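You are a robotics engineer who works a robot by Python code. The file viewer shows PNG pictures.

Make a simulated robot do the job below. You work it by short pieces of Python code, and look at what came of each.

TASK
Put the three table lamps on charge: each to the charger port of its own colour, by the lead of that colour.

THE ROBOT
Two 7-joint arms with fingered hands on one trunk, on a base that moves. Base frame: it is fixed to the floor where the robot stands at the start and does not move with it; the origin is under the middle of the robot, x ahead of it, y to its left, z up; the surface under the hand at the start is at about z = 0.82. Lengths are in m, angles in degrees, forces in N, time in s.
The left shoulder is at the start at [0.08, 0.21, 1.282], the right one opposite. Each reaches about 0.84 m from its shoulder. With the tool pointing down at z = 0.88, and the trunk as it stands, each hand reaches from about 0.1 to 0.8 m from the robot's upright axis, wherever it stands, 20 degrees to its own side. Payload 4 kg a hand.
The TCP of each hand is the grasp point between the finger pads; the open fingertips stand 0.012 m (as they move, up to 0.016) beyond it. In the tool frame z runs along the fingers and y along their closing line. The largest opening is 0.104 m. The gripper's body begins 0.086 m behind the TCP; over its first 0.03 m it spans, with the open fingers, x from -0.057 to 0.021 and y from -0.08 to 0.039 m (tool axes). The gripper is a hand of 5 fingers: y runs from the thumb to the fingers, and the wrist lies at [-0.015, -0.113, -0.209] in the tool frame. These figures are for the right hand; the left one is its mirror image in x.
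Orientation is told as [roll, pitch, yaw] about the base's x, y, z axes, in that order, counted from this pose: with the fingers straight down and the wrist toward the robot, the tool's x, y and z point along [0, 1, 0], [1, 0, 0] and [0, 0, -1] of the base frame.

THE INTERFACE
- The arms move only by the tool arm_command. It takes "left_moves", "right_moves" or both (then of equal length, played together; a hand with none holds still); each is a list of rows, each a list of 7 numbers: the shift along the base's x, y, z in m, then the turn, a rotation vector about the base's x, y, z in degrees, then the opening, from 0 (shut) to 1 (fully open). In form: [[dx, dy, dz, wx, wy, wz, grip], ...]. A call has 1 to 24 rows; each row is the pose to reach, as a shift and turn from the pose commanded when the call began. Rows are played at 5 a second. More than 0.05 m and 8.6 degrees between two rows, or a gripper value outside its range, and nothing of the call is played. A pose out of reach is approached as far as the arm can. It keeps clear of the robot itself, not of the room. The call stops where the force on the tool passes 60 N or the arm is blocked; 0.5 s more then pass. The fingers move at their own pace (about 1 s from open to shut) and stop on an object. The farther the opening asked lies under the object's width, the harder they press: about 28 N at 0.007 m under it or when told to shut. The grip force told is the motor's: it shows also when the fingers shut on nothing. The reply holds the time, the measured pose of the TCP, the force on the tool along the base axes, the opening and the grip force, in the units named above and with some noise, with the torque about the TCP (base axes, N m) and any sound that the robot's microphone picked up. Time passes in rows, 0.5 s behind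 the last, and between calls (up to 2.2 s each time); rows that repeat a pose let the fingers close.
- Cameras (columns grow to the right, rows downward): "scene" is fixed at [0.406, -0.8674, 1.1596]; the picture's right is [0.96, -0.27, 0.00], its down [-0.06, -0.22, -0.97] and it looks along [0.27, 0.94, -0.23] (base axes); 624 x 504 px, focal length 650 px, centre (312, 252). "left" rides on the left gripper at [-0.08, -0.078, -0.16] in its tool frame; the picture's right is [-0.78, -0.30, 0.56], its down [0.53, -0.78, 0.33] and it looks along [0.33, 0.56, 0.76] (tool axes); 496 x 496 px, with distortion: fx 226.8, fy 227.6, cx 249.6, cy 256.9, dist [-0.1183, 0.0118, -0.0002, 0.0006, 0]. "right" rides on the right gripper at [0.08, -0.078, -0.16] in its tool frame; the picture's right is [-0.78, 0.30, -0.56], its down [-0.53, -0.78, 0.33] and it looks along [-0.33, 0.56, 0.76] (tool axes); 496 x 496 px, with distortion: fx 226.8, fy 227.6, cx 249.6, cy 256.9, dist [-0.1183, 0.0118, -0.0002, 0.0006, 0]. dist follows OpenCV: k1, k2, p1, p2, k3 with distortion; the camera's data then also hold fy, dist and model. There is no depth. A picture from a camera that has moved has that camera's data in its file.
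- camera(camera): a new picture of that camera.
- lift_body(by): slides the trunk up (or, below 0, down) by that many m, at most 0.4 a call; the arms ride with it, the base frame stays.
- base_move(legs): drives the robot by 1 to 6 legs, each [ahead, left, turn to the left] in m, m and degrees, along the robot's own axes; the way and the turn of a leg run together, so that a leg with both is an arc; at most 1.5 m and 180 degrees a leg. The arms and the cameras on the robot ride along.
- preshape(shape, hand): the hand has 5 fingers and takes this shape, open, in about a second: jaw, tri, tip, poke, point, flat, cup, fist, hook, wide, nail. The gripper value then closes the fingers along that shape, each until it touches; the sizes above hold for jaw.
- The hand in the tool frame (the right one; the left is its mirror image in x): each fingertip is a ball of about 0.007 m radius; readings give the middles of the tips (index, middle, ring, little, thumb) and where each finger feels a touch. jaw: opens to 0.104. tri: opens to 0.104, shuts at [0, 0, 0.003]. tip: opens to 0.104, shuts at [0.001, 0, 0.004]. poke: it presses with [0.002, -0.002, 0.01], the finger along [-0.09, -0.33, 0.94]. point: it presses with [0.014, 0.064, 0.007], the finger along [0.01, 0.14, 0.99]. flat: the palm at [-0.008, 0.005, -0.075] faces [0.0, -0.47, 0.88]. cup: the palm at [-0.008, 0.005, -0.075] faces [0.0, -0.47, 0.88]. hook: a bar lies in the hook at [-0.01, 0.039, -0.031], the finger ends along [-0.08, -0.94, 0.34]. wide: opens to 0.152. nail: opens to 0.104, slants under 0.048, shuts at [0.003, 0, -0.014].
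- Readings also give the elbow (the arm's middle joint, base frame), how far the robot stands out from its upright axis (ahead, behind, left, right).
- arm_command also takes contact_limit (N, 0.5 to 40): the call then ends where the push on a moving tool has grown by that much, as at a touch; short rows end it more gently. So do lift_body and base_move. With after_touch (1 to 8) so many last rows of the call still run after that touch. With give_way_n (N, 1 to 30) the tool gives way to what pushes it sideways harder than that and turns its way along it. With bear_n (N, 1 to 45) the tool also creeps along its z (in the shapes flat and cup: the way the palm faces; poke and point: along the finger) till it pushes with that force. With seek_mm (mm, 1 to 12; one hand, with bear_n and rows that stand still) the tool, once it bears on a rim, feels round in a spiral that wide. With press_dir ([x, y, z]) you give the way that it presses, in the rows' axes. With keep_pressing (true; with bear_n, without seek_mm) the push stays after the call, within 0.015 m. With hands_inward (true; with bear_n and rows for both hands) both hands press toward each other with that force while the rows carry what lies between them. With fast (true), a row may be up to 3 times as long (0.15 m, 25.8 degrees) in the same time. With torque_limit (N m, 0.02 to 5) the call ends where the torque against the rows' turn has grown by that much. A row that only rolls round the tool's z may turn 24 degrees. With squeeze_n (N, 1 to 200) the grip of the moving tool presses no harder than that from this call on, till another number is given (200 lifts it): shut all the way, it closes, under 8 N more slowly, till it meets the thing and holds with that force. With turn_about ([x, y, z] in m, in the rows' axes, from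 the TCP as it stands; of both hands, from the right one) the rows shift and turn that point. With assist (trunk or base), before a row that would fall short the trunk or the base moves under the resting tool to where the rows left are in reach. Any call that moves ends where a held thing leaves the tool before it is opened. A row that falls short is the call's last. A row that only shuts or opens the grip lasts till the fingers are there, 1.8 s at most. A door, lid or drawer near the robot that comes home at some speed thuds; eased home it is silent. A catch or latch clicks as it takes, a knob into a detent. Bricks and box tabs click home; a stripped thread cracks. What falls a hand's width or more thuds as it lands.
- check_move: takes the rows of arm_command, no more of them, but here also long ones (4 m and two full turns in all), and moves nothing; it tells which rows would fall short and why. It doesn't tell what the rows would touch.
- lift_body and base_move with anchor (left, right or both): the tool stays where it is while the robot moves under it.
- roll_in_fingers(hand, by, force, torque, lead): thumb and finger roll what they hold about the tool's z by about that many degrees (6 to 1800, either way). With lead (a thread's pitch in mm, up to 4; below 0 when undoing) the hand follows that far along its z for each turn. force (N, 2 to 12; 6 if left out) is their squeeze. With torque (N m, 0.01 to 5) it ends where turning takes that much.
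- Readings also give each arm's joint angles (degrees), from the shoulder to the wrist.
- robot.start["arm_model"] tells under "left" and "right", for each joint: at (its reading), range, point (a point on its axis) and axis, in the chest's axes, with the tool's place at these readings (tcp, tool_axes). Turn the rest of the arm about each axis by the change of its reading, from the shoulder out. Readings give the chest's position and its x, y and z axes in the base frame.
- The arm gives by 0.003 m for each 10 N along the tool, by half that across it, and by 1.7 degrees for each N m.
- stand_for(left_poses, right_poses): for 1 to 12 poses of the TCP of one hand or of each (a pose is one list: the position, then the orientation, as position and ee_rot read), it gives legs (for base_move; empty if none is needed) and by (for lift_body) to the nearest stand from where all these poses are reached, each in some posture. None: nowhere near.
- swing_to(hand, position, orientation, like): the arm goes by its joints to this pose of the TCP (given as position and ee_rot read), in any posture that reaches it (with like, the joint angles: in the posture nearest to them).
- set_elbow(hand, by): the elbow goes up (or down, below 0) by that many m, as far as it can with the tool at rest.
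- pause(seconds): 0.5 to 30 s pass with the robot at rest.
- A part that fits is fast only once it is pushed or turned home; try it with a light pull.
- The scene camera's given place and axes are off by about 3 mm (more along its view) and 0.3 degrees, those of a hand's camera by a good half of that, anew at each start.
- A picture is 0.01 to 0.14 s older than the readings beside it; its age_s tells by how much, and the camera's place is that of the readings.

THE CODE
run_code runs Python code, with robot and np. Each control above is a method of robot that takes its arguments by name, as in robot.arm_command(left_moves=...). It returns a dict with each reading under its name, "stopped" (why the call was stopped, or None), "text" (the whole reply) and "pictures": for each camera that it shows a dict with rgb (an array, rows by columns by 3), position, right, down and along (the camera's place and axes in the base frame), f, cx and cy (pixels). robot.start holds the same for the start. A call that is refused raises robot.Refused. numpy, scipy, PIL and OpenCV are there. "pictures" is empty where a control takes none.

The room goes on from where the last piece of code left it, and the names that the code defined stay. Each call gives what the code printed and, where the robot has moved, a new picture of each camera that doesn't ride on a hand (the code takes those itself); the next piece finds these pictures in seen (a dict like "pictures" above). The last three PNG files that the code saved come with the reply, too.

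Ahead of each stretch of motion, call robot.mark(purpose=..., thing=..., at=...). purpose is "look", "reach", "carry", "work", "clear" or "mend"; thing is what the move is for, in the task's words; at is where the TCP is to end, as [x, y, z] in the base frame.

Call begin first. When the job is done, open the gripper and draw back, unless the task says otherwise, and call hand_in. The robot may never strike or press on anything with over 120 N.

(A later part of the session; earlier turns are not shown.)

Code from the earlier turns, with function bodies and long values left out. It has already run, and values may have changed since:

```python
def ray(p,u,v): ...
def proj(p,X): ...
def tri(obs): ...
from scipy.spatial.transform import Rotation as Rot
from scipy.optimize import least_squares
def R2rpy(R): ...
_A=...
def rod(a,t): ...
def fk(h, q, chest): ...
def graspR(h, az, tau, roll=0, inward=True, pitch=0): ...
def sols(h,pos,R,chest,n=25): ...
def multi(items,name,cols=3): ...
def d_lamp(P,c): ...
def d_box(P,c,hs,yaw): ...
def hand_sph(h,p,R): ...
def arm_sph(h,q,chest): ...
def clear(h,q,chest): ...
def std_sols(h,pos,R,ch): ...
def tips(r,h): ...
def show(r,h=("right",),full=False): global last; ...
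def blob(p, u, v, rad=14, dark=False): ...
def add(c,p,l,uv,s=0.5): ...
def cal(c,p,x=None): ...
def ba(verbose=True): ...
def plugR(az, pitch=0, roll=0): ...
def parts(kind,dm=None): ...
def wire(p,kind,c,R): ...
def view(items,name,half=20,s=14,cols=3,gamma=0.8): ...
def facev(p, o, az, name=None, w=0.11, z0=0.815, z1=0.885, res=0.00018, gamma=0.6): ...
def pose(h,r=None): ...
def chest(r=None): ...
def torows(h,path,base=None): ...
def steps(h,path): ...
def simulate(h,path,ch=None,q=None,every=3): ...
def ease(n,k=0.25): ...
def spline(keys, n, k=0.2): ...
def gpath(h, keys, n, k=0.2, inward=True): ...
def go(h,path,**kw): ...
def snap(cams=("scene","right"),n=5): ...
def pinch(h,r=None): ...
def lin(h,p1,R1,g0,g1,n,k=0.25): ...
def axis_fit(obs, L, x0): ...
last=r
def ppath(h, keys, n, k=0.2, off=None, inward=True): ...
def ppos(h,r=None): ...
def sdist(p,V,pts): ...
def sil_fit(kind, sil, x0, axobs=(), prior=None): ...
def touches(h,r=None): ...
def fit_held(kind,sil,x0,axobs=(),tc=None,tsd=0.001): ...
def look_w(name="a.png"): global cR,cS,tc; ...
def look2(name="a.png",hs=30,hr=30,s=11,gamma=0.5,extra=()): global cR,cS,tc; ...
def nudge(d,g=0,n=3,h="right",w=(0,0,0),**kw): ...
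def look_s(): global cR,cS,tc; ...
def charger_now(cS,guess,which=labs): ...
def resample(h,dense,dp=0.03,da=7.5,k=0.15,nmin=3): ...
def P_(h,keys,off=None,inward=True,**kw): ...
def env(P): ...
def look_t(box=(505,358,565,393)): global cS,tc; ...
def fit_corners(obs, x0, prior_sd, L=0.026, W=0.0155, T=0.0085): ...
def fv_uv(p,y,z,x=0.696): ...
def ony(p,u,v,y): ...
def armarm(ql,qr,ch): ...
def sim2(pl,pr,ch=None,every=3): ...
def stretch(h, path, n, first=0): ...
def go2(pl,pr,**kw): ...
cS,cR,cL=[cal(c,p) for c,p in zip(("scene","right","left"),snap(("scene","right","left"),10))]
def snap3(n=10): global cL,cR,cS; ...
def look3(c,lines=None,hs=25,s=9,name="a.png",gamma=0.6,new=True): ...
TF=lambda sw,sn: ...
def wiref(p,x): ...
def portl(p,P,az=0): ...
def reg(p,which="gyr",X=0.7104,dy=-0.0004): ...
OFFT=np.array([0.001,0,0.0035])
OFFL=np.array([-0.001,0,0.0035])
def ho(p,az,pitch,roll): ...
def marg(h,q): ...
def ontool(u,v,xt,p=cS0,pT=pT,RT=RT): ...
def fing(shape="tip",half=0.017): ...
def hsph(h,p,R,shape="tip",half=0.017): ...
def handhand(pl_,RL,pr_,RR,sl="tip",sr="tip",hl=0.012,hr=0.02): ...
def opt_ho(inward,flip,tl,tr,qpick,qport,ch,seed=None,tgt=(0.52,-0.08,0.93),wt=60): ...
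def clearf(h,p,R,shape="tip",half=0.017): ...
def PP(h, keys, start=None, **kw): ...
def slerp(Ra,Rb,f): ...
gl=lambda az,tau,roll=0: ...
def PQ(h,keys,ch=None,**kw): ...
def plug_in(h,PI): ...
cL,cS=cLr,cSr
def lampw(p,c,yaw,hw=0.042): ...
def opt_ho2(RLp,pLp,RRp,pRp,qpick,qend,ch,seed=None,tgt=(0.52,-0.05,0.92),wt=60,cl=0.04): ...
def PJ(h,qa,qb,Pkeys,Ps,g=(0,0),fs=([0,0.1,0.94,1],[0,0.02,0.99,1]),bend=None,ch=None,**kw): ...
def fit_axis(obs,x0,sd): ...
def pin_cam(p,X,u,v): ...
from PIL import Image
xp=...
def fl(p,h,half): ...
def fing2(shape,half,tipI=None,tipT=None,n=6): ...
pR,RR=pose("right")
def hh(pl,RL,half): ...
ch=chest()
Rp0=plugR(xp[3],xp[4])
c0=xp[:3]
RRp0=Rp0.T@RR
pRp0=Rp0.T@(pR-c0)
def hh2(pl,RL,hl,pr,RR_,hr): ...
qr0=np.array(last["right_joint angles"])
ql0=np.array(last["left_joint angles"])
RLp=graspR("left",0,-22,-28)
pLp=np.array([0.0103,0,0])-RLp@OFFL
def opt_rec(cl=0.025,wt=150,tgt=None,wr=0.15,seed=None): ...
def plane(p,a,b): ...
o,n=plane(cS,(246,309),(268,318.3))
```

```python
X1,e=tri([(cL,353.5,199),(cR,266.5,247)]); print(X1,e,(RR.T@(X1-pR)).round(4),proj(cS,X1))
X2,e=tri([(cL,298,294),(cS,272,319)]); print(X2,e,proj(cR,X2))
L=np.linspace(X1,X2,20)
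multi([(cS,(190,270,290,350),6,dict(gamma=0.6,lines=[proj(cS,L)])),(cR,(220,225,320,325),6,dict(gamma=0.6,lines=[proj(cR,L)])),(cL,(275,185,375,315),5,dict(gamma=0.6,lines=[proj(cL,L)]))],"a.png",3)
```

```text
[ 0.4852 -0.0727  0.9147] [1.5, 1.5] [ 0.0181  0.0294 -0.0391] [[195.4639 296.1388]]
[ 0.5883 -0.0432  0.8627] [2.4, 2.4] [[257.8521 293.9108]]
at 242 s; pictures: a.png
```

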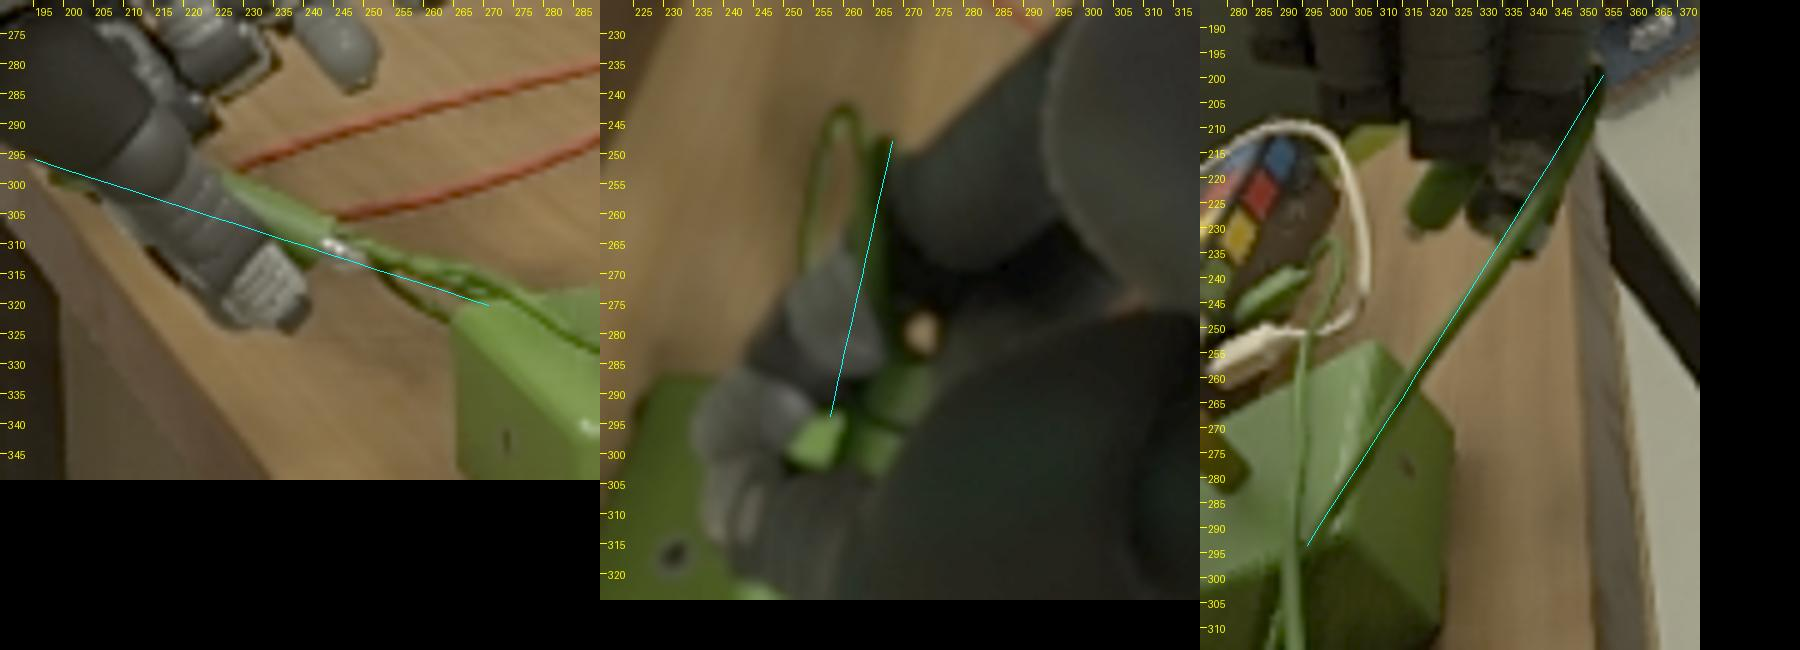

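```python
def opt_rec(cl=0.025,wt=100,tgt=None,az=2,pit=14,wa=0.4,wp=0.15,seed=None):
    tgt=c0 if tgt is None else np.array(tgt)
    def plug(qr):
        p,R,_,_=fk("right",qr,ch); Rp=R@RRp0.T; return p-Rp@pRp0,Rp
    def clear_(h,q):
        C,r,nm=arm_sph(h,q,ch); return min(float((d-r).min()) for d in env(C).values())
    def res(v):
        ql,qr=v[:7],v[7:]; c,Rp=plug(qr); p,R,_,_=fk("left",ql,ch)
        e=np.r_[(c+Rp@pLp-p)*3000,Rot.from_matrix(Rp@RLp@R.T).as_rotvec()*600]; pen=[]
        for h,q in (("left",ql),("right",qr)):
            r=_A[h]["rng"]; pen+=list(0.5*np.maximum(0,10-np.minimum(q-r[:,0],r[:,1]-q))); pen.append(600*max(0,cl-clear_(h,q)))
        pen+=[300*max(0,0.89-c[2])]
        W=np.array([1,1,1,1,.8,.8,.6])*0.03
        E=Rot.from_matrix(Rp).as_euler("ZYX",degrees=True)
        return np.r_[e,pen,(ql-ql0)*W,(qr-qr0)*W,(c-tgt)*wt*np.array([1,0.7,1]),(E-[az,pit,0])*[wa,wp,0.2]]
    s=least_squares(res,np.r_[ql0,qr0] if seed is None else seed,x_scale=10,max_nfev=80); ql,qr=s.x[:7],s.x[7:]; c,Rp=plug(qr)
    print(round(s.cost),ql.round(),qr.round(),c.round(3),Rot.from_matrix(Rp).as_euler("ZYX",degrees=True).round(),round(np.abs(s.fun[:6]).max(),2),clear("left",ql,ch),clear("right",qr,ch),armarm(ql,qr,ch),"elbR",fk("right",qr,ch)[2][3].round(2))
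    p,R,_,_=fk("right",qr,ch); A=p+R@np.array([0.005,0.047,-0.025]); Lc=np.linspace(A,X2,40)
    S,N=fing2("tip",0.018); S=S.copy(); S[:,0]*=-1; pl,Rl,_,_=fk("left",ql,ch); C=pl+S[:,:3]@Rl.T
    D=np.linalg.norm(C[:,None]-Lc[None],axis=2)-S[:,3][:,None]; print("  cord clr",D.min().round(4),N[np.unravel_index(D.argmin(),D.shape)[0]],"cord len",np.linalg.norm(A-X2).round(3))
    return ql,qr,c,Rp
sols=[opt_rec(az=a,pit=p) for a,p in ((0,20),(0,10),(6,10),(10,15))]
print(np.linalg.norm(pR+RR@np.array([0.005,0.047,-0.025])-X2))
```

```text
12 [  29.   45.  -72.   30.  110. -107.  -97.] [-18.  -4. -41.  90. -23. -36. -42.] [ 0.497 -0.084  0.9  ] [ 4. 12. -2.] 0.09 (0.024, 'lamp_g', 'hand') (0.095, 'lamp_g', 'hand') (0.032, 'hand', 'hand') elbR [ 0.33 -0.52  1.04]
  cord clr 0.0081 thumb0 cord len 0.13
11 [  29.   39.  -57.   35.   95. -108.  -99.] [-17.  -6. -41.  86. -34. -29. -36.] [ 0.501 -0.086  0.889] [ 5.  7. -1.] 0.12 (0.024, 'lamp_g', 'hand') (0.102, 'lamp_g', 'hand') (0.032, 'hand', 'hand') elbR [ 0.32 -0.53  1.05]
  cord clr 0.0085 thumb0 cord len 0.124
8 [  35.   40.  -62.   39.  100. -106.  -96.] [-19.  -5. -39.  89. -25. -31. -48.] [ 0.504 -0.079  0.903] [ 8.  6. -3.] 0.09 (0.024, 'lamp_g', 'hand') (0.096, 'lamp_g', 'hand') (0.032, 'hand', 'hand') elbR [ 0.33 -0.52  1.05]
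  cord clr 0.0103 thumb0 cord len 0.125
8 [  37.   36.  -57.   43.   95. -106.  -93.] [-17.  -6. -38.  90. -14. -28. -61.] [ 0.505 -0.08   0.904] [12.  6. -2.] 0.08 (0.024, 'lamp_g', 'hand') (0.094, 'lamp_g', 'hand') (0.032, 'hand', 'hand') elbR [ 0.32 -0.53  1.05]
  cord clr 0.0097 thumb0 cord len 0.126
0.09899967842570084
at 242 s; pictures: none, as the robot has not moved
```

```python
qlS,qrS,cT,RpT=sols[2]; cT=cT+np.array([0,0.003,-0.003])
pRT=cT+RpT@pRp0; RRT=RpT@RRp0
pLT=cT+RpT@pLp; RLT=RpT@RLp
print(pRT.round(4),R2rpy(RRT),pLT.round(4),R2rpy(RLT),RLT[:,2].round(2))
pL,RL=pose("left")
pre=pLT-RLT[:,2]*0.028+np.array([-0.004,0.006,0])
n=8; S_=ease(n,0.25)
pr=[(pR+(pRT-pR)*s,slerp(RR,RRT,s),0) for s in S_]
pl=[(pL+(pre-pL)*s+np.array([-0.012,0.012,0.004])*np.sin(np.pi*s),slerp(RL,RLT,s),0.25-0.03*s) for s in S_]
print(steps("left",pl),steps("right",pr))
sim2(pl,pr,every=1)
print([handhand(a[0],a[1],b[0],b[1],hl=0.019,hr=0.005) for a,b in zip(pl,pr)])
print(robot.check_move(left_moves=torows("left",pl),right_moves=torows("right",pr))["text"])
```

```text
[ 0.5078 -0.0793  0.8858] [-54.1784   8.8502 113.9383] [ 0.5166 -0.0726  0.9012] [-28.915  -30.4993 -77.9887] [-0.38 -0.54 -0.75]
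[0.0157 6.2492] [0.0041 4.781 ]
0 True True [  26.   28.    8.   48.   62. -112. -115.] [-15.   0. -39.  92. -13. -45. -31.] [(0.061, 'lamp_g', 'hand'), (0.048, 'lamp_g', 'hand'), (0.078, 'hand', 'hand')]
1 True True [  32.   29.   -5.   48.   68. -112. -111.] [-16.  -1. -40.  91. -15. -43. -33.] [(0.059, 'lamp_g', 'hand'), (0.054, 'lamp_g', 'hand'), (0.073, 'hand', 'hand')]
2 True True [  37.   31.  -20.   47.   74. -112. -107.] [-16.  -1. -40.  91. -17. -41. -36.] [(0.052, 'lamp_g', 'hand'), (0.062, 'lamp_g', 'hand'), (0.066, 'hand', 'hand')]
3 True True [  40.   33.  -31.   46.   80. -112. -103.] [-16.  -2. -41.  90. -19. -39. -38.] [(0.043, 'lamp_g', 'hand'), (0.071, 'lamp_g', 'hand'), (0.058, 'hand', 'hand')]
4 True True [  40.   35.  -39.   44.   84. -112. -100.] [-17.  -3. -41.  89. -21. -36. -41.] [(0.032, 'lamp_g', 'hand'), (0.079, 'lamp_g', 'hand'), (0.051, 'hand', 'hand')]
5 True True [  37.   38.  -45.   42.   88. -112.  -98.] [-17.  -3. -41.  89. -23. -34. -44.] [(0.022, 'lamp_g', 'hand'), (0.088, 'lamp_g', 'hand'), (0.046, 'hand', 'hand')]
6 True True [  35.   39.  -49.   39.   91. -112.  -96.] [-18.  -4. -41.  88. -25. -32. -46.] [(0.02, 'lamp_g', 'hand'), (0.094, 'lamp_g', 'hand'), (0.046, 'hand', 'hand')]
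7 True True [  33.   40.  -51.   38.   93. -112.  -96.] [-18.  -4. -41.  88. -25. -31. -47.] [(0.019, 'lamp_g', 'hand'), (0.097, 'lamp_g', 'hand'), (0.047, 'hand', 'hand')]
worst [(0.019, 'lamp_g', 'hand', 7), (0.048, 'lamp_g', 'hand', 0), (0.046, 'hand', 'hand', 5)]
[(0.0658, 'index1', 'ring1'), (0.0577, 'index0', 'ring1'), (0.0467, 'index0', 'ring1'), (0.0353, 'index0', 'ring1'), (0.0258, 'index0', 'ring1'), (0.0214, 'index0', 'lit1'), (0.0214, 'index0', 'ring1'), (0.0208, 'index0', 'ring2')]
every row is in reach
left fingertips at the last pose, as now bent (base frame): [[0.526, -0.07, 0.93], [0.549, -0.024, 0.953], [0.567, -0.018, 0.952], [0.58, -0.014, 0.951], [0.519, -0.036, 0.91]]
right fingertips at the last pose, as now bent (base frame): [[0.507, -0.075, 0.88], [0.466, -0.092, 0.925], [0.47, -0.089, 0.943], [0.473, -0.088, 0.956], [0.513, -0.08, 0.887]]
at 242 s; pictures: scene
```

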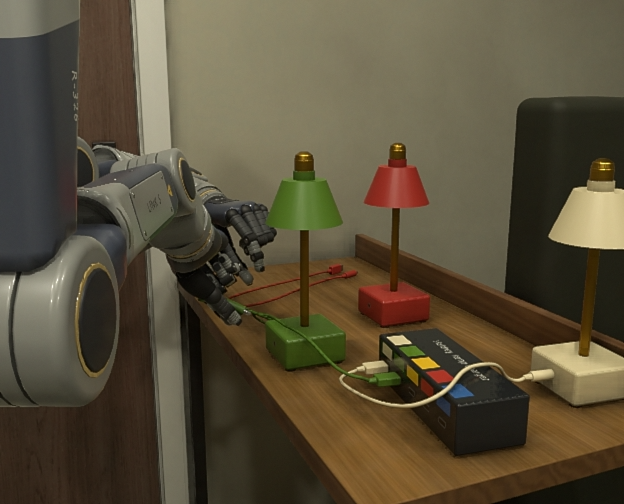

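```python
robot.mark(purpose="mend",thing="green lead's round plug",at=[float(v) for v in pLT])
r=go2(pl,pr)
pR,RR=pose("right"); Rp=RR@RRp0.T; cP=pR-Rp@pRp0; print(cP,Rot.from_matrix(Rp).as_euler("ZYX",degrees=True))
look3(cP,lines=lambda p: wire(p,"round",cP,Rp),hs=36,s=8)
Image.fromarray(cL["rgb"]).resize((992,992),Image.LANCZOS).save("l.png")
```

```text
t 243.8 stopped: None
  left pos [0.5259, -0.0509, 0.9235] rot [-28.6, -30.3, -78.0] F [0.0, -0.1, -0.9] T [0.02, 0.0, 0.01] w 0.0236 gf 0.0
   q [29.7, 37.7, -38.3, 39.1, 83.0, -115.3, -95.2] elbow [0.325, 0.0453, 1.0963] tips [0.0003, 0.0191, 0.0031] [0.0001, -0.0197, 0.0024]
  right pos [0.5072, -0.0783, 0.8842] rot [-54.0, 8.8, 113.9] F [-0.5, 0.4, -0.1] T [-0.01, 0.0, 0.0] w 0.0 gf 7.1
   q [-18.1, -3.8, -41.2, 87.3, -26.6, -31.3, -45.0] elbow [0.3313, -0.5197, 1.0448] tips [0.0013, 0.0036, 0.0034] [-0.0035, -0.0043, 0.0026]
  > right_touch: [[-0.0032, 0.0153, -0.0228], -, -, -, -]
  > left joints allow a turn about the tool's z of: [20.0, -250.0]
  > right joints allow a turn about the tool's z of: [10.0, -190.0]
[ 0.5036 -0.0749  0.8984] [ 8.4235  6.1378 -2.6812]
at 244 s; pictures: scene, a.png, l.png
```

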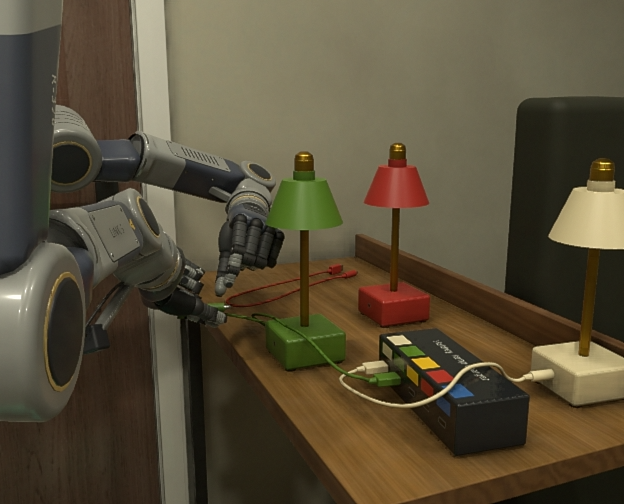

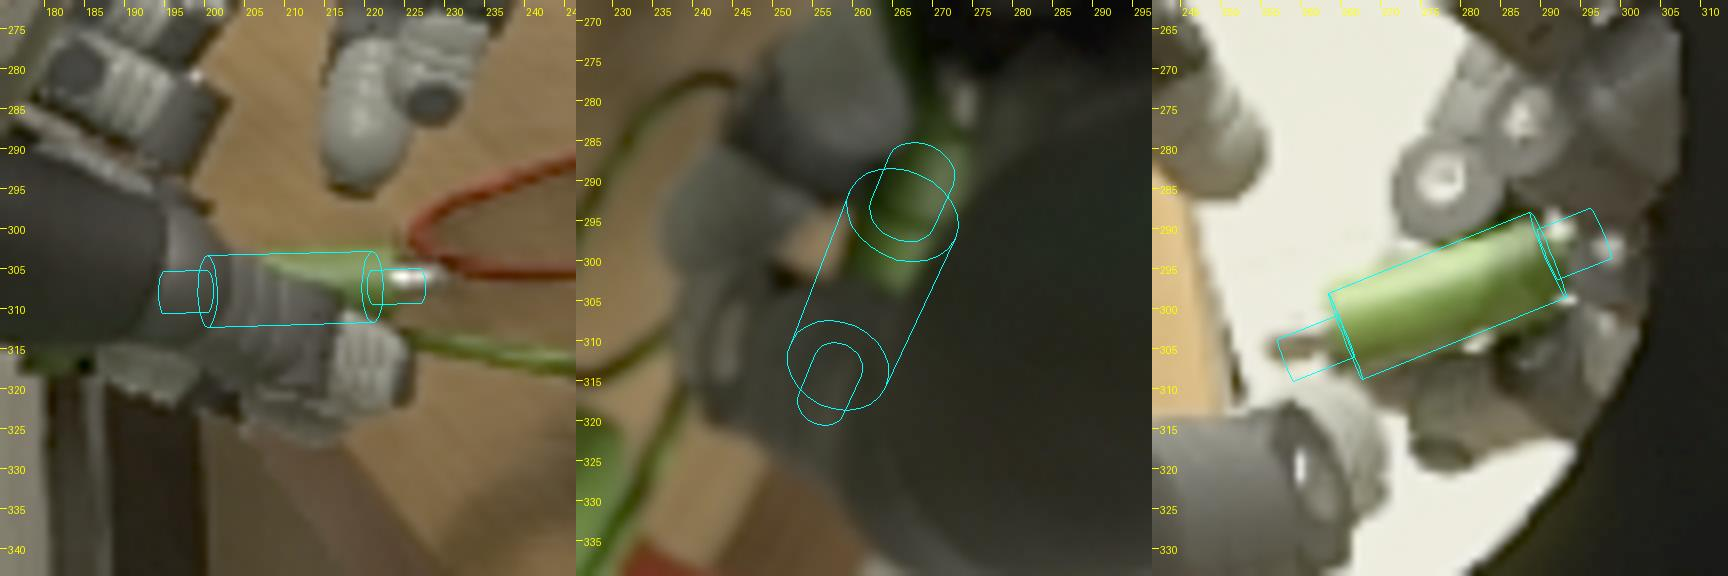

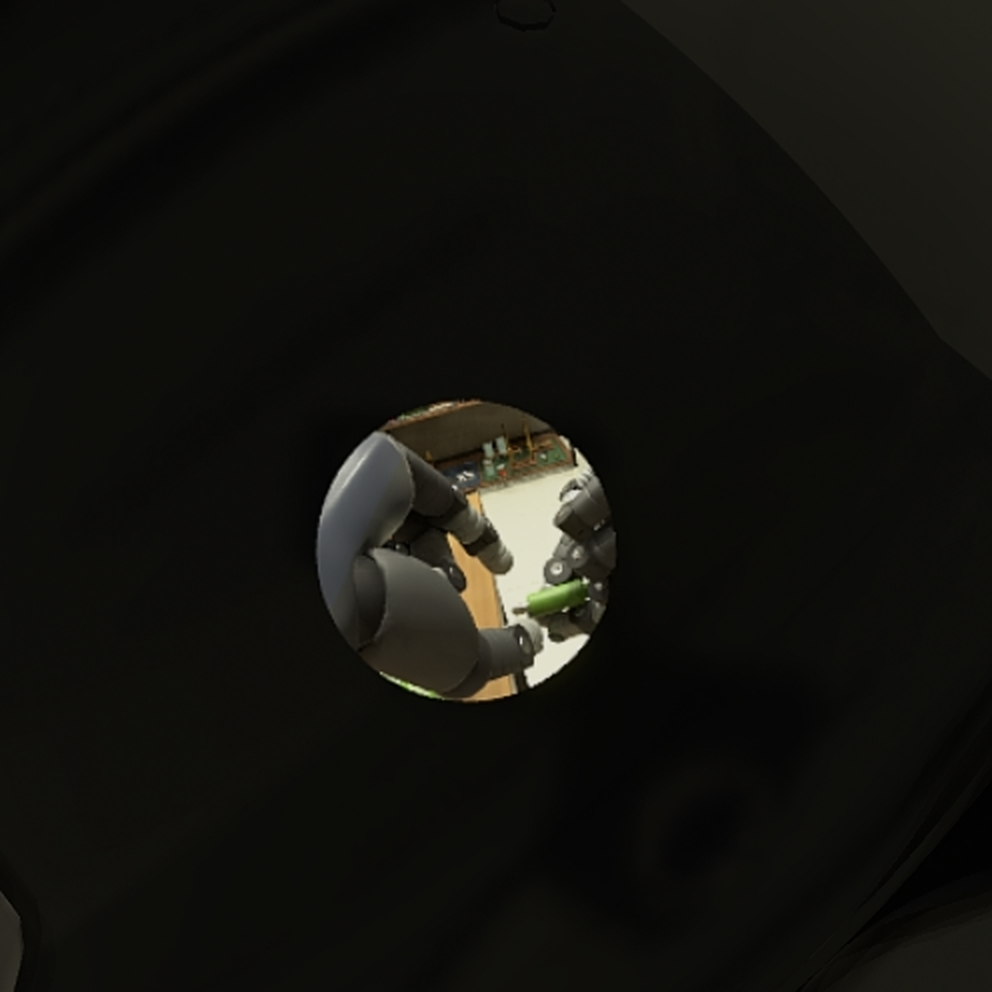

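```python
xq=fit_axis([(cS,0.0215,229.3,305.8),(cL,0.0215,256.3,305.5),(cS,0.0135,222.0,306.5),(cL,0.0135,265.3,303.2),(cL,-0.0135,290,293.5),(cS,0.0,211.5,307.2)],[*cP,8,-3],[.003]*3+[6,6])
Rq=plugR(xq[3],xq[4]); pR,RR=pose("right")
SR,NR=fing2("tip",0.0045,last["right_fingertips"][0],last["right_fingertips"][4]); CR=pR+SR[:,:3]@RR.T
print("right tips in plug frame",((tips(last,"right")[[0,4]]-xq[:3])@Rq).round(4))
pL,RL=pose("left"); print("left tips in plug frame",((tips(last,"left")[[0,4]]-xq[:3])@Rq).round(4),(Rq.T@RL).round(2))
for a in (0.009,0.010,0.011):
  for roll in (-34,-30,-26):
    RLg=graspR("left",xq[3],-22,roll,True,-xq[4]); pLg=xq[:3]+Rq[:,0]*a-RLg@OFFL
    print(a,roll,pLg.round(4),np.round(R2rpy(RLg),1),hh(pLg,RLg,0.0127)[:2],hh(pLg,RLg,0.0175)[:2])
def lt(p,h):
    out=[]
    for X in tips(last,h)[[0,4]]:
        uv=proj(p,X)[0]; rad=0.007*p["f"]/np.linalg.norm(X-np.array(p["position"])); t=np.linspace(0,2*np.pi,20); out.append(uv+rad*np.c_[np.cos(t),np.sin(t)])
    return out
look3(xq[:3],lines=lambda p: wire(p,"round",xq[:3],Rq)+lt(p,"left")+lt(p,"right"),hs=36,s=8,new=False)
```

```text
fit [ 0.5048 -0.0748  0.899   7.839  -3.7734] res [-1.3  0.3  0.3  0.1 -0.   0.  -1.1 -0.3 -0.   0.2  0.2 -0.   0.2  0.
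  0.1 -0.  -0.1] sd [0.0002 0.0006 0.0004 2.2232 1.6138] tip [ 0.526  -0.0719  0.8976]
right tips in plug frame [[ 0.0042 -0.0003 -0.0181]
 [ 0.0079 -0.0065 -0.0123]]
left tips in plug frame [[0.0221 0.0028 0.0332]
 [0.0211 0.0366 0.0141]] [[ 0.92  0.03 -0.39]
 [-0.18 -0.86 -0.48]
 [-0.35  0.51 -0.79]]
0.009 -34 [ 0.5158 -0.0717  0.9006] [-26.5 -33.9 -79.6] [(np.float64(0.6), 'index0', 'thumb0'), (np.float64(1.0), 'thumb0', 'index0')] [(np.float64(2.2), 'index0', 'thumb0'), (np.float64(2.1), 'thumb0', 'index0')]
0.009 -30 [ 0.5159 -0.0718  0.9007] [-26.4 -29.9 -80. ] [(np.float64(-0.0), 'index0', 'thumb0'), (np.float64(1.8), 'thumb0', 'index0')] [(np.float64(1.4), 'index0', 'thumb0'), (np.float64(2.9), 'thumb0', 'index0')]
0.009 -26 [ 0.5159 -0.072   0.9008] [-26.2 -25.9 -80.3] [(np.float64(-0.7), 'index0', 'thumb0'), (np.float64(2.5), 'thumb0', 'index0')] [(np.float64(0.6), 'index0', 'thumb0'), (np.float64(3.8), 'thumb0', 'index0')]
0.01 -34 [ 0.5168 -0.0715  0.9006] [-26.5 -33.9 -79.6] [(np.float64(1.2), 'index0', 'thumb0'), (np.float64(1.6), 'thumb0', 'index0')] [(np.float64(2.9), 'index0', 'thumb0'), (np.float64(2.7), 'thumb0', 'index0')]
0.01 -30 [ 0.5169 -0.0717  0.9007] [-26.4 -29.9 -80. ] [(np.float64(0.6), 'index0', 'thumb0'), (np.float64(2.3), 'thumb0', 'index0')] [(np.float64(2.1), 'index0', 'thumb0'), (np.float64(3.6), 'thumb0', 'index0')]
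0.01 -26 [ 0.5169 -0.0719  0.9008] [-26.2 -25.9 -80.3] [(np.float64(-0.1), 'index0', 'thumb0'), (np.float64(3.0), 'thumb0', 'index0')] [(np.float64(1.3), 'index0', 'thumb0'), (np.float64(4.4), 'thumb0', 'index0')]
0.011 -34 [ 0.5178 -0.0714  0.9005] [-26.5 -33.9 -79.6] [(np.float64(1.9), 'index0', 'thumb0'), (np.float64(2.2), 'thumb0', 'index0')] [(np.float64(3.6), 'index0', 'thumb0'), (np.float64(3.3), 'thumb0', 'index0')]
0.011 -30 [ 0.5178 -0.0716  0.9006] [-26.4 -29.9 -80. ] [(np.float64(1.2), 'index0', 'thumb0'), (np.float64(2.9), 'thumb0', 'index0')] [(np.float64(2.8), 'index0', 'thumb0'), (np.float64(4.2), 'thumb0', 'index0')]
0.011 -26 [ 0.5179 -0.0717  0.9007] [-26.2 -25.9 -80.3] [(np.float64(0.6), 'index0', 'thumb0'), (np.float64(3.6), 'thumb0', 'index0')] [(np.float64(2.1), 'index0', 'thumb0'), (np.float64(5.0), 'thumb0', 'index0')]
at 244 s; pictures: a.png
```

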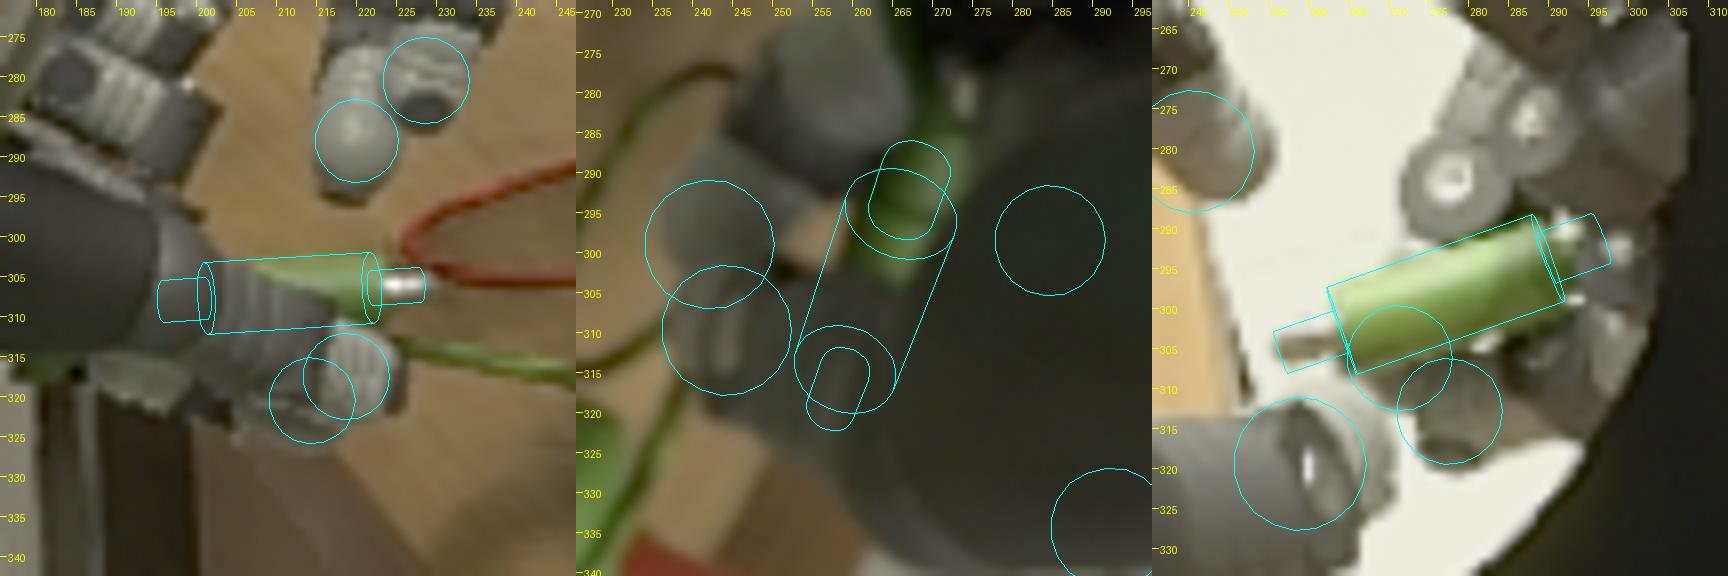

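```python
RLg=graspR("left",xq[3],-22,-31,True,-xq[4]); pLg=xq[:3]+Rq[:,0]*0.0098-RLg@OFFL
pL,RL=pose("left")
path=[(pL+(pLg-pL)*s,slerp(RL,RLg,s),0.22-0.02*s) for s in (0.2,0.45,0.7,0.88,1.0)]
r=go("left",path,contact_limit=2.5)
print("left tips in plug frame",((tips(last,"left")[[0,4]]-xq[:3])@Rq).round(4))
look3(xq[:3],lines=lambda p: wire(p,"round",xq[:3],Rq)+lt(p,"left"),hs=36,s=8)
```

```text
t 245.6 stopped: None
  left pos [0.5168, -0.0736, 0.9002] rot [-26.4, -31.0, -80.1] F [0.2, -0.1, -0.2] T [-0.01, 0.0, 0.03] w 0.0214 gf 0.1
   q [29.2, 34.2, -38.9, 40.1, 81.5, -112.8, -98.7] elbow [0.3179, 0.0319, 1.0843] tips [-0.0006, 0.0172, 0.0035] [0.0002, -0.0182, 0.0032]
  > right_touch: [[-0.0035, 0.0153, -0.023], -, -, -, -]
  > left joints allow a turn about the tool's z of: [20.0, -260.0]
left tips in plug frame [[ 0.01   -0.0167  0.0083]
 [ 0.011   0.0136 -0.01  ]]
at 246 s; pictures: scene, a.png
```

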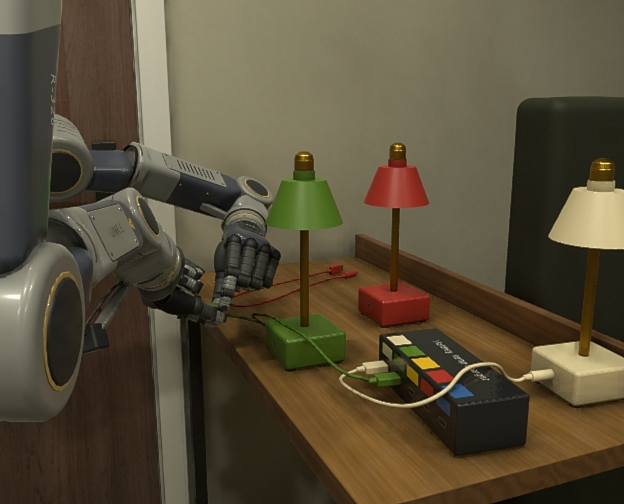

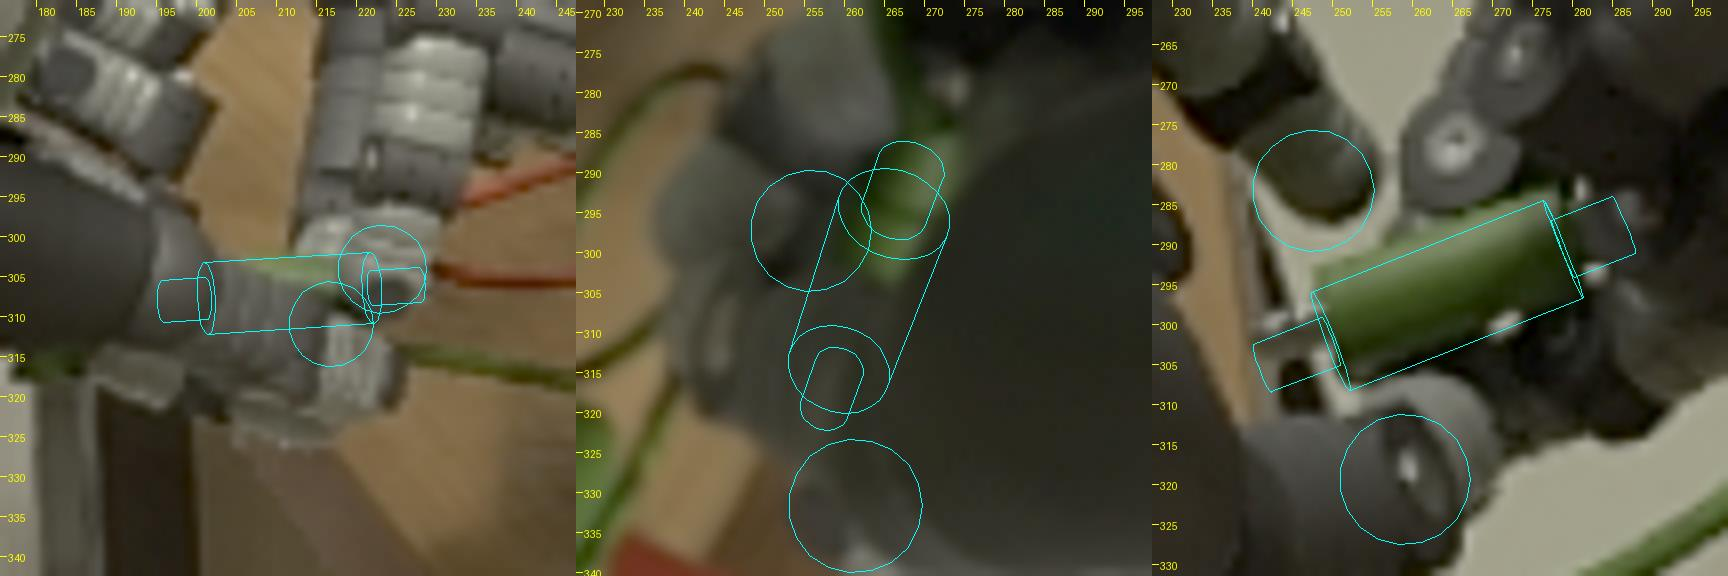

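```python
d=Rq@np.array([-0.7,0.4,0.65])
rows=[[*(d/1000),0,0,0,0.2]]+[[*(d/1000),0,0,0,0]]*2
r=robot.arm_command(left_moves=[[float(v) for v in x] for x in rows],squeeze_n=6); show(r,("left","right"))
print("left tips in plug frame",((tips(last,"left")[[0,4]]-xq[:3])@Rq).round(4),((touches("left")-xq[:3])@Rq).round(4))
look3(xq[:3],lines=lambda p: wire(p,"round",xq[:3],Rq)+lt(p,"left"),hs=36,s=8)
```

```text
t 247.2 stopped: None
  left pos [0.516, -0.0728, 0.9013] rot [-26.5, -31.1, -80.0] F [0.3, 0.5, 1.4] T [0.02, 0.0, 0.01] w 0.0082 gf 5.5
   q [29.5, 33.9, -38.9, 40.5, 81.4, -113.0, -98.6] elbow [0.3145, 0.0334, 1.0816] tips [-0.0016, 0.0108, 0.0032] [0.0002, -0.0109, 0.0032]
  right pos [0.5069, -0.0785, 0.884] rot [-54.0, 8.8, 113.8] F [-1.4, -0.3, 0.4] T [0.03, -0.02, -0.02] w 0.0 gf 15.8
   q [-18.1, -3.8, -41.2, 87.2, -26.6, -31.3, -44.9] elbow [0.3313, -0.5197, 1.0448] tips [0.0015, 0.0034, 0.0031] [-0.0034, -0.0036, 0.0018]
  > left_touch: [[-0.001, 0.0066, 0.0039], -, -, -, [-0.001, -0.005, 0.0034]]
  > left joints allow a turn about the tool's z of: [20.0, -270.0]
left tips in plug frame [[ 0.0085 -0.01    0.0066]
 [ 0.0102  0.0082 -0.0052]] [[ 0.0088 -0.0069  0.0037]
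 [ 0.009   0.0033 -0.0019]]
at 248 s; pictures: scene, a.png
```

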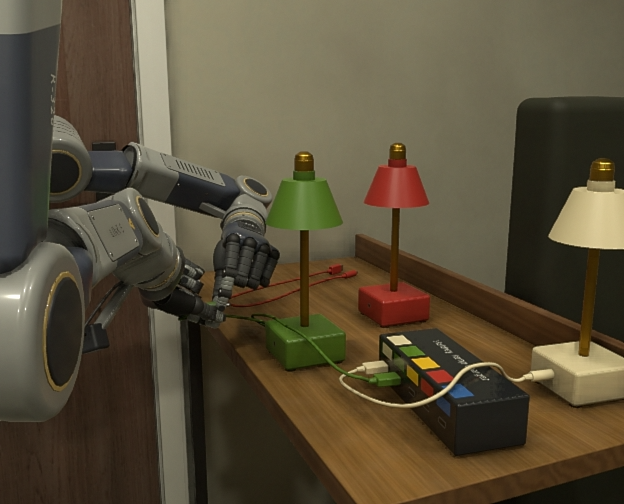

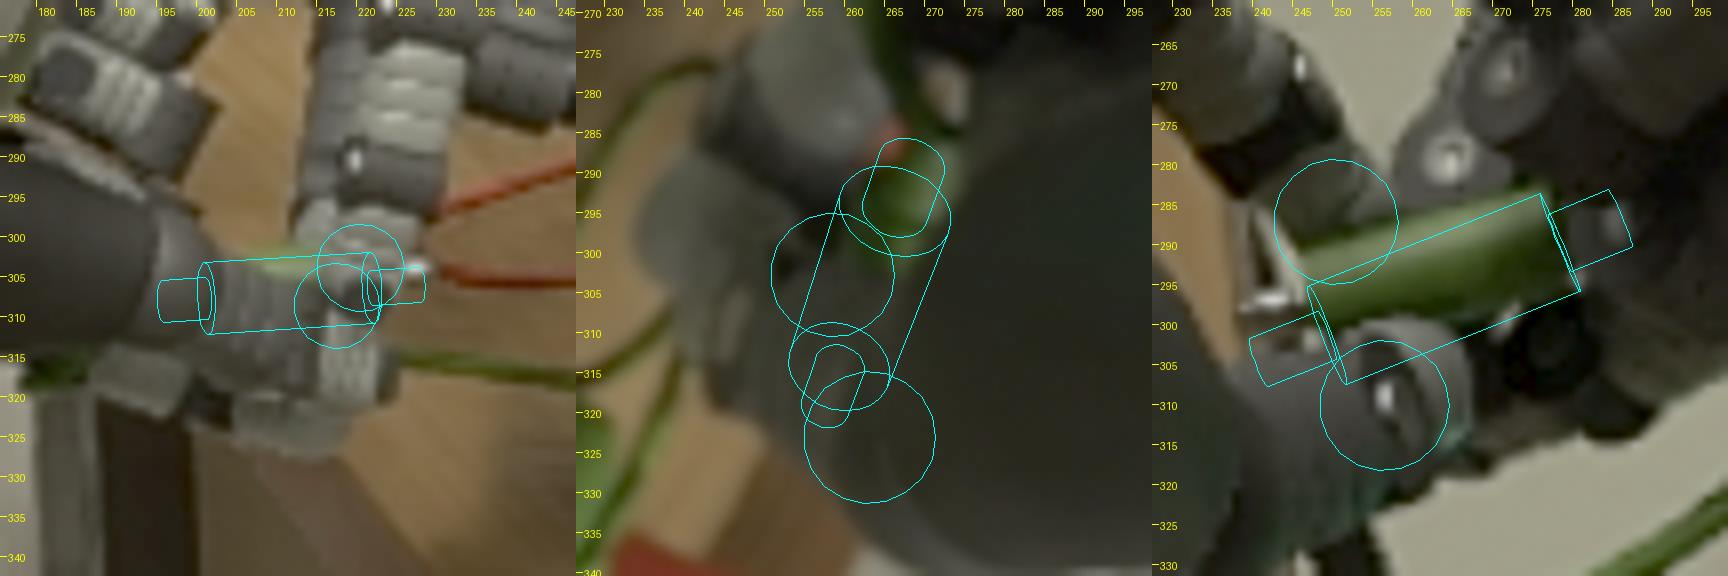

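```python
multi([(cS,(195,285,245,325),12,dict(gamma=0.6)),(cR,(245,270,290,320),10,dict(gamma=0.5)),(cL,(232,270,292,315),11,dict(gamma=0.6))],"a.png",3)
print(touches("left").round(4),touches("left").mean(0).round(4), proj(cL,touches("left").mean(0)),proj(cS,touches("left").mean(0)))
```

```text
[[ 0.5147 -0.0804  0.9021]
 [ 0.5131 -0.0703  0.8965]] [ 0.5139 -0.0753  0.8993] [[253.6716 297.524 ]] [[218.9094 306.4508]]
at 248 s; pictures: a.png
```

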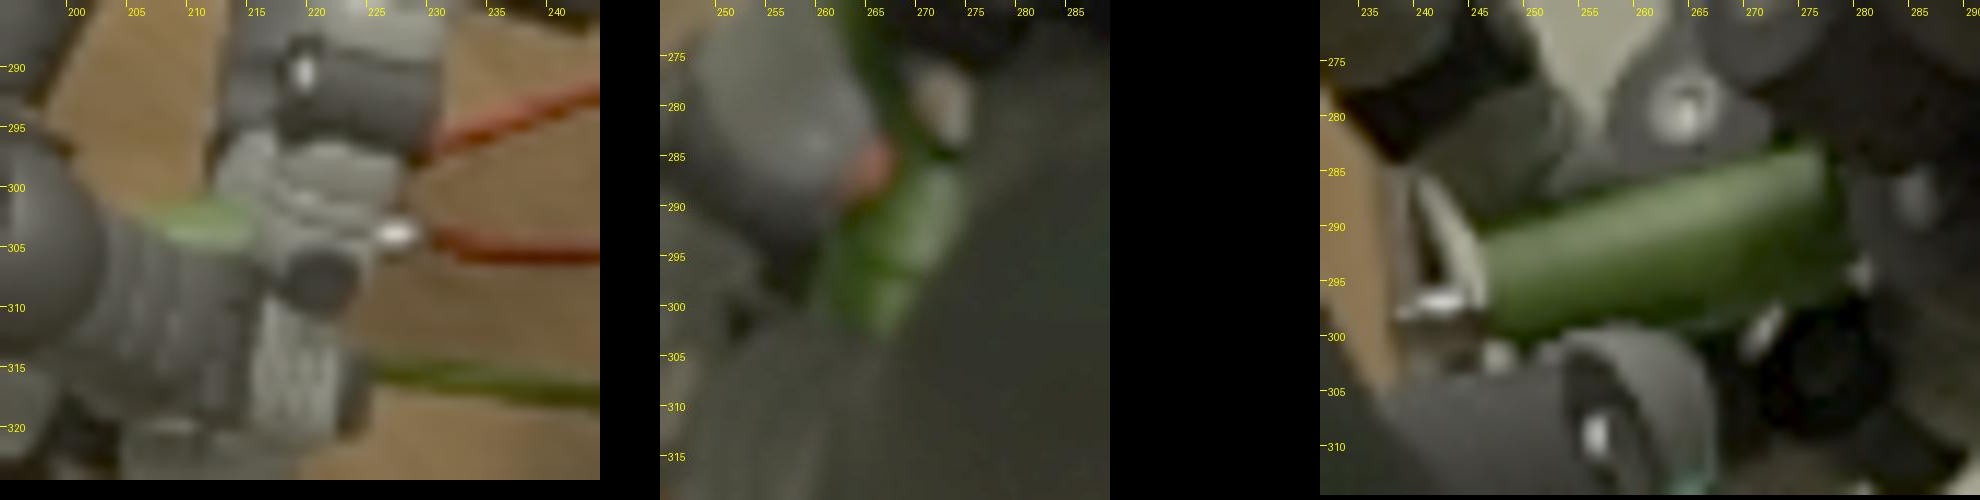

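```python
xq=fit_axis([(cS,0.0215,229.7,304.6),(cL,0.0215,238.8,299.8),(cL,0.0135,246.8,297.0),(cL,-0.0135,278,289.3),(cS,0.0,212,305.7)],[*xq[:3],2,-1],[.002]*3+[6,6])
Rq=plugR(xq[3],xq[4]); cq=xq[:3]; pL,RL=pose("left"); pR,RR=pose("right")
print("left touches",((touches("left")-cq)@Rq).round(4)); print("right tips",((tips(last,"right")[[0,4]]-cq)@Rq).round(4),(Rq.T@RR).round(2))
def RRg(tau,roll,yaw=0): return graspR("right",xq[3]+yaw,tau,roll,True,-xq[4])
pp0=(ppos("right")-cq)@Rq
keys=[(0,pR,RR,0)]
for s,pp,tau,roll,yaw,g in ((1,(-0.003,-0.004,-0.0155),57,-5,12,0.07),(2,(-0.010,-0.002,-0.010),48,2,6,0.17),(3,(-0.0075,0,0.0),38,8,0,0.19)):
    R_=RRg(tau,roll,yaw); keys.append((s,cq+Rq@np.array(pp)-R_@OFFT,R_,g))
path=PP("right",keys,dp=0.005,da=6)
def plugclr(p,R,half,h="right"):
    S,N=fing2("tip",half); S=S.copy()
    if h=="left": S[:,0]*=-1
    C=(p+S[:,:3]@R.T-cq)@Rq; ax_=np.clip(C[:,0],-0.0135,0.0135); d=np.sqrt((C[:,0]-ax_)**2+C[:,1]**2+C[:,2]**2)-0.00565-S[:,3]
    return round(float(d.min())*1000,1),N[d.argmin()]
for p,R,g in path:
    half=0.0045 if g<0.01 else 0.007+0.052*g
    print(((p+R@OFFT-cq)@Rq).round(4),round(g,2),hh2(pL,RL,0.011,p,R,half),plugclr(p,R,half))
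q=simulate("right",path,every=2)
```

```text
fit [ 0.5056 -0.0757  0.9011  0.029  -0.799 ] res [-0.5 -0.1 -0.1 -0.3  0.6  0.3 -0.5  0.1  0.4  0.   0.2 -0.2  0.5 -0.2
  0. ] sd [0.0002 0.0006 0.0004 2.2575 1.5232] tip [ 0.5271 -0.0756  0.9008]
left touches [[ 0.0091 -0.0047  0.0011]
 [ 0.0076  0.0053 -0.0045]]
right tips [[ 0.0019  0.0005 -0.0206]
 [ 0.006  -0.0045 -0.0148]] [[-0.48 -0.4   0.78]
 [-0.35  0.9   0.24]
 [-0.81 -0.16 -0.57]]
right rows 11 max step [0.0032 4.4125]
[ 0.003  -0.0027 -0.0194] 0.01 [(1.5, 'thumb0', 'index0'), (18.4, 'index1', 'thumb0')] (-1.8, 'mid2')
[ 0.001  -0.0034 -0.0182] 0.03 [(1.1, 'thumb0', 'index0'), (19.6, 'index1', 'thumb0')] (0.3, 'mid2')
[-0.0014 -0.0039 -0.0166] 0.05 [(1.1, 'thumb0', 'index0'), (20.7, 'index1', 'thumb0')] (3.0, 'mid2')
[-0.004  -0.0039 -0.0149] 0.08 [(1.5, 'thumb0', 'index0'), (20.4, 'thumb1', 'index0')] (4.0, 'index0')
[-0.0067 -0.0034 -0.0133] 0.12 [(2.8, 'thumb0', 'index0'), (19.7, 'thumb1', 'index0')] (3.9, 'index0')
[-0.009  -0.0027 -0.0118] 0.15 [(4.4, 'thumb0', 'index0'), (18.8, 'thumb1', 'index0')] (4.0, 'index0')
[-0.01   -0.0019 -0.0097] 0.17 [(5.0, 'thumb0', 'index0'), (17.2, 'thumb1', 'index0')] (3.8, 'index0')
[-0.0099 -0.0013 -0.0069] 0.18 [(4.7, 'thumb0', 'index0'), (15.0, 'thumb1', 'index0')] (3.3, 'index0')
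[-0.0093 -0.0007 -0.0039] 0.19 [(4.2, 'thumb0', 'index0'), (12.6, 'thumb1', 'index0')] (3.3, 'index0')
[-0.0081 -0.0002 -0.0012] 0.19 [(3.6, 'thumb0', 'index0'), (10.5, 'thumb1', 'index0')] (3.7, 'index0')
[-0.0075 -0.      0.    ] 0.19 [(3.2, 'thumb0', 'index0'), (9.6, 'thumb1', 'index0')] (3.7, 'thumb0')
0 [ 0.506 -0.079  0.884] True [-18.  -4. -42.  87. -31. -32. -40.] [ 0.33 -0.52  1.04] (0.099, 'lamp_g', 'hand')
2 [ 0.502 -0.08   0.887] True [-19.  -2. -47.  85. -48. -37. -16.] [ 0.34 -0.52  1.04] (0.1, 'lamp_g', 'hand')
4 [ 0.496 -0.079  0.891] True [-20.  -1. -49.  85. -51. -42.  -5.] [ 0.34 -0.51  1.04] (0.097, 'lamp_g', 'hand')
6 [ 0.494 -0.078  0.895] True [-20.  -1. -49.  87. -45. -42.  -3.] [ 0.34 -0.51  1.04] (0.088, 'lamp_g', 'hand')
8 [ 0.495 -0.077  0.901] True [-18.  -1. -48.  89. -40. -42.  -2.] [ 0.34 -0.51  1.04] (0.076, 'lamp_g', 'hand')
10 [ 0.497 -0.076  0.905] True [-18.  -1. -47.  90. -36. -42.  -1.] [ 0.34 -0.51  1.04] (0.068, 'lamp_g', 'hand')
worst (0.068, 'lamp_g', 'hand', 10)
at 248 s; pictures: none, as the robot has not moved
```

```python
robot.mark(purpose="mend",thing="green lead's round plug",at=[float(v) for v in path[-1][0]])
path2=[path[i] for i in (0,2,4,6,8,9,10)]
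r=go("right",path2,contact_limit=3,squeeze_n=8)
print(last["left_width"],last["left_grip_force"],last["left_force"])
print("right tips",((tips(last,"right")[[0,4]]-cq)@Rq).round(4))
look3(cq,lines=lambda p: wire(p,"round",cq,Rq)+lt(p,"right"),hs=36,s=8)
```

```text
Traceback (most recent call last):
  File "code200", line 3, in <module>
    r=go("right",path2,contact_limit=3,squeeze_n=8)
  File "code17", line 3, in go
    r=robot.arm_command(**{h+"_moves":torows(h,path)},**kw); show(r,(h,)); return r
Refused: row 4 steps farther than a row can; nothing moved
at 248 s; pictures: scene
```

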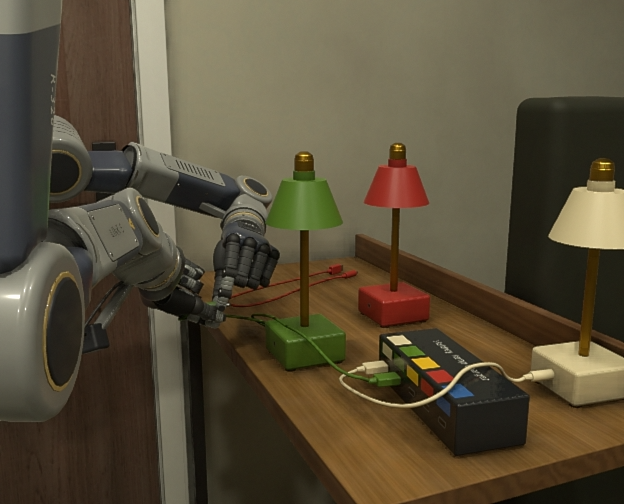

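```python
r=go("right",path,contact_limit=3,squeeze_n=8)
print(last["left_width"],last["left_grip_force"],last["left_force"])
print("right tips",((tips(last,"right")[[0,4]]-cq)@Rq).round(4))
look3(cq,lines=lambda p: wire(p,"round",cq,Rq)+lt(p,"right"),hs=36,s=8)
```

```text
t 250.6 stopped: None
  right pos [0.499, -0.0756, 0.9055] rot [-37.4, -8.1, 90.2] F [-0.7, -0.5, 0.2] T [0.01, 0.01, 0.01] w 0.0202 gf 0.1
   q [-18.4, -0.7, -46.6, 90.7, -36.6, -42.3, -1.3] elbow [0.3448, -0.512, 1.0452] tips [0.0006, 0.0158, 0.0043] [-0.0007, -0.0171, 0.0025]
  > left_touch: [[-0.0007, 0.0069, 0.003], -, -, -, [-0.0001, -0.0059, 0.0018]]
  > right joints allow a turn about the tool's z of: [120.0, -140.0]
0.0089 6.6 [0.1, -0.6, 0.9]
right tips [[-0.0045  0.0162  0.0028]
 [-0.0045 -0.0166  0.0004]]
at 251 s; pictures: scene, a.png
```

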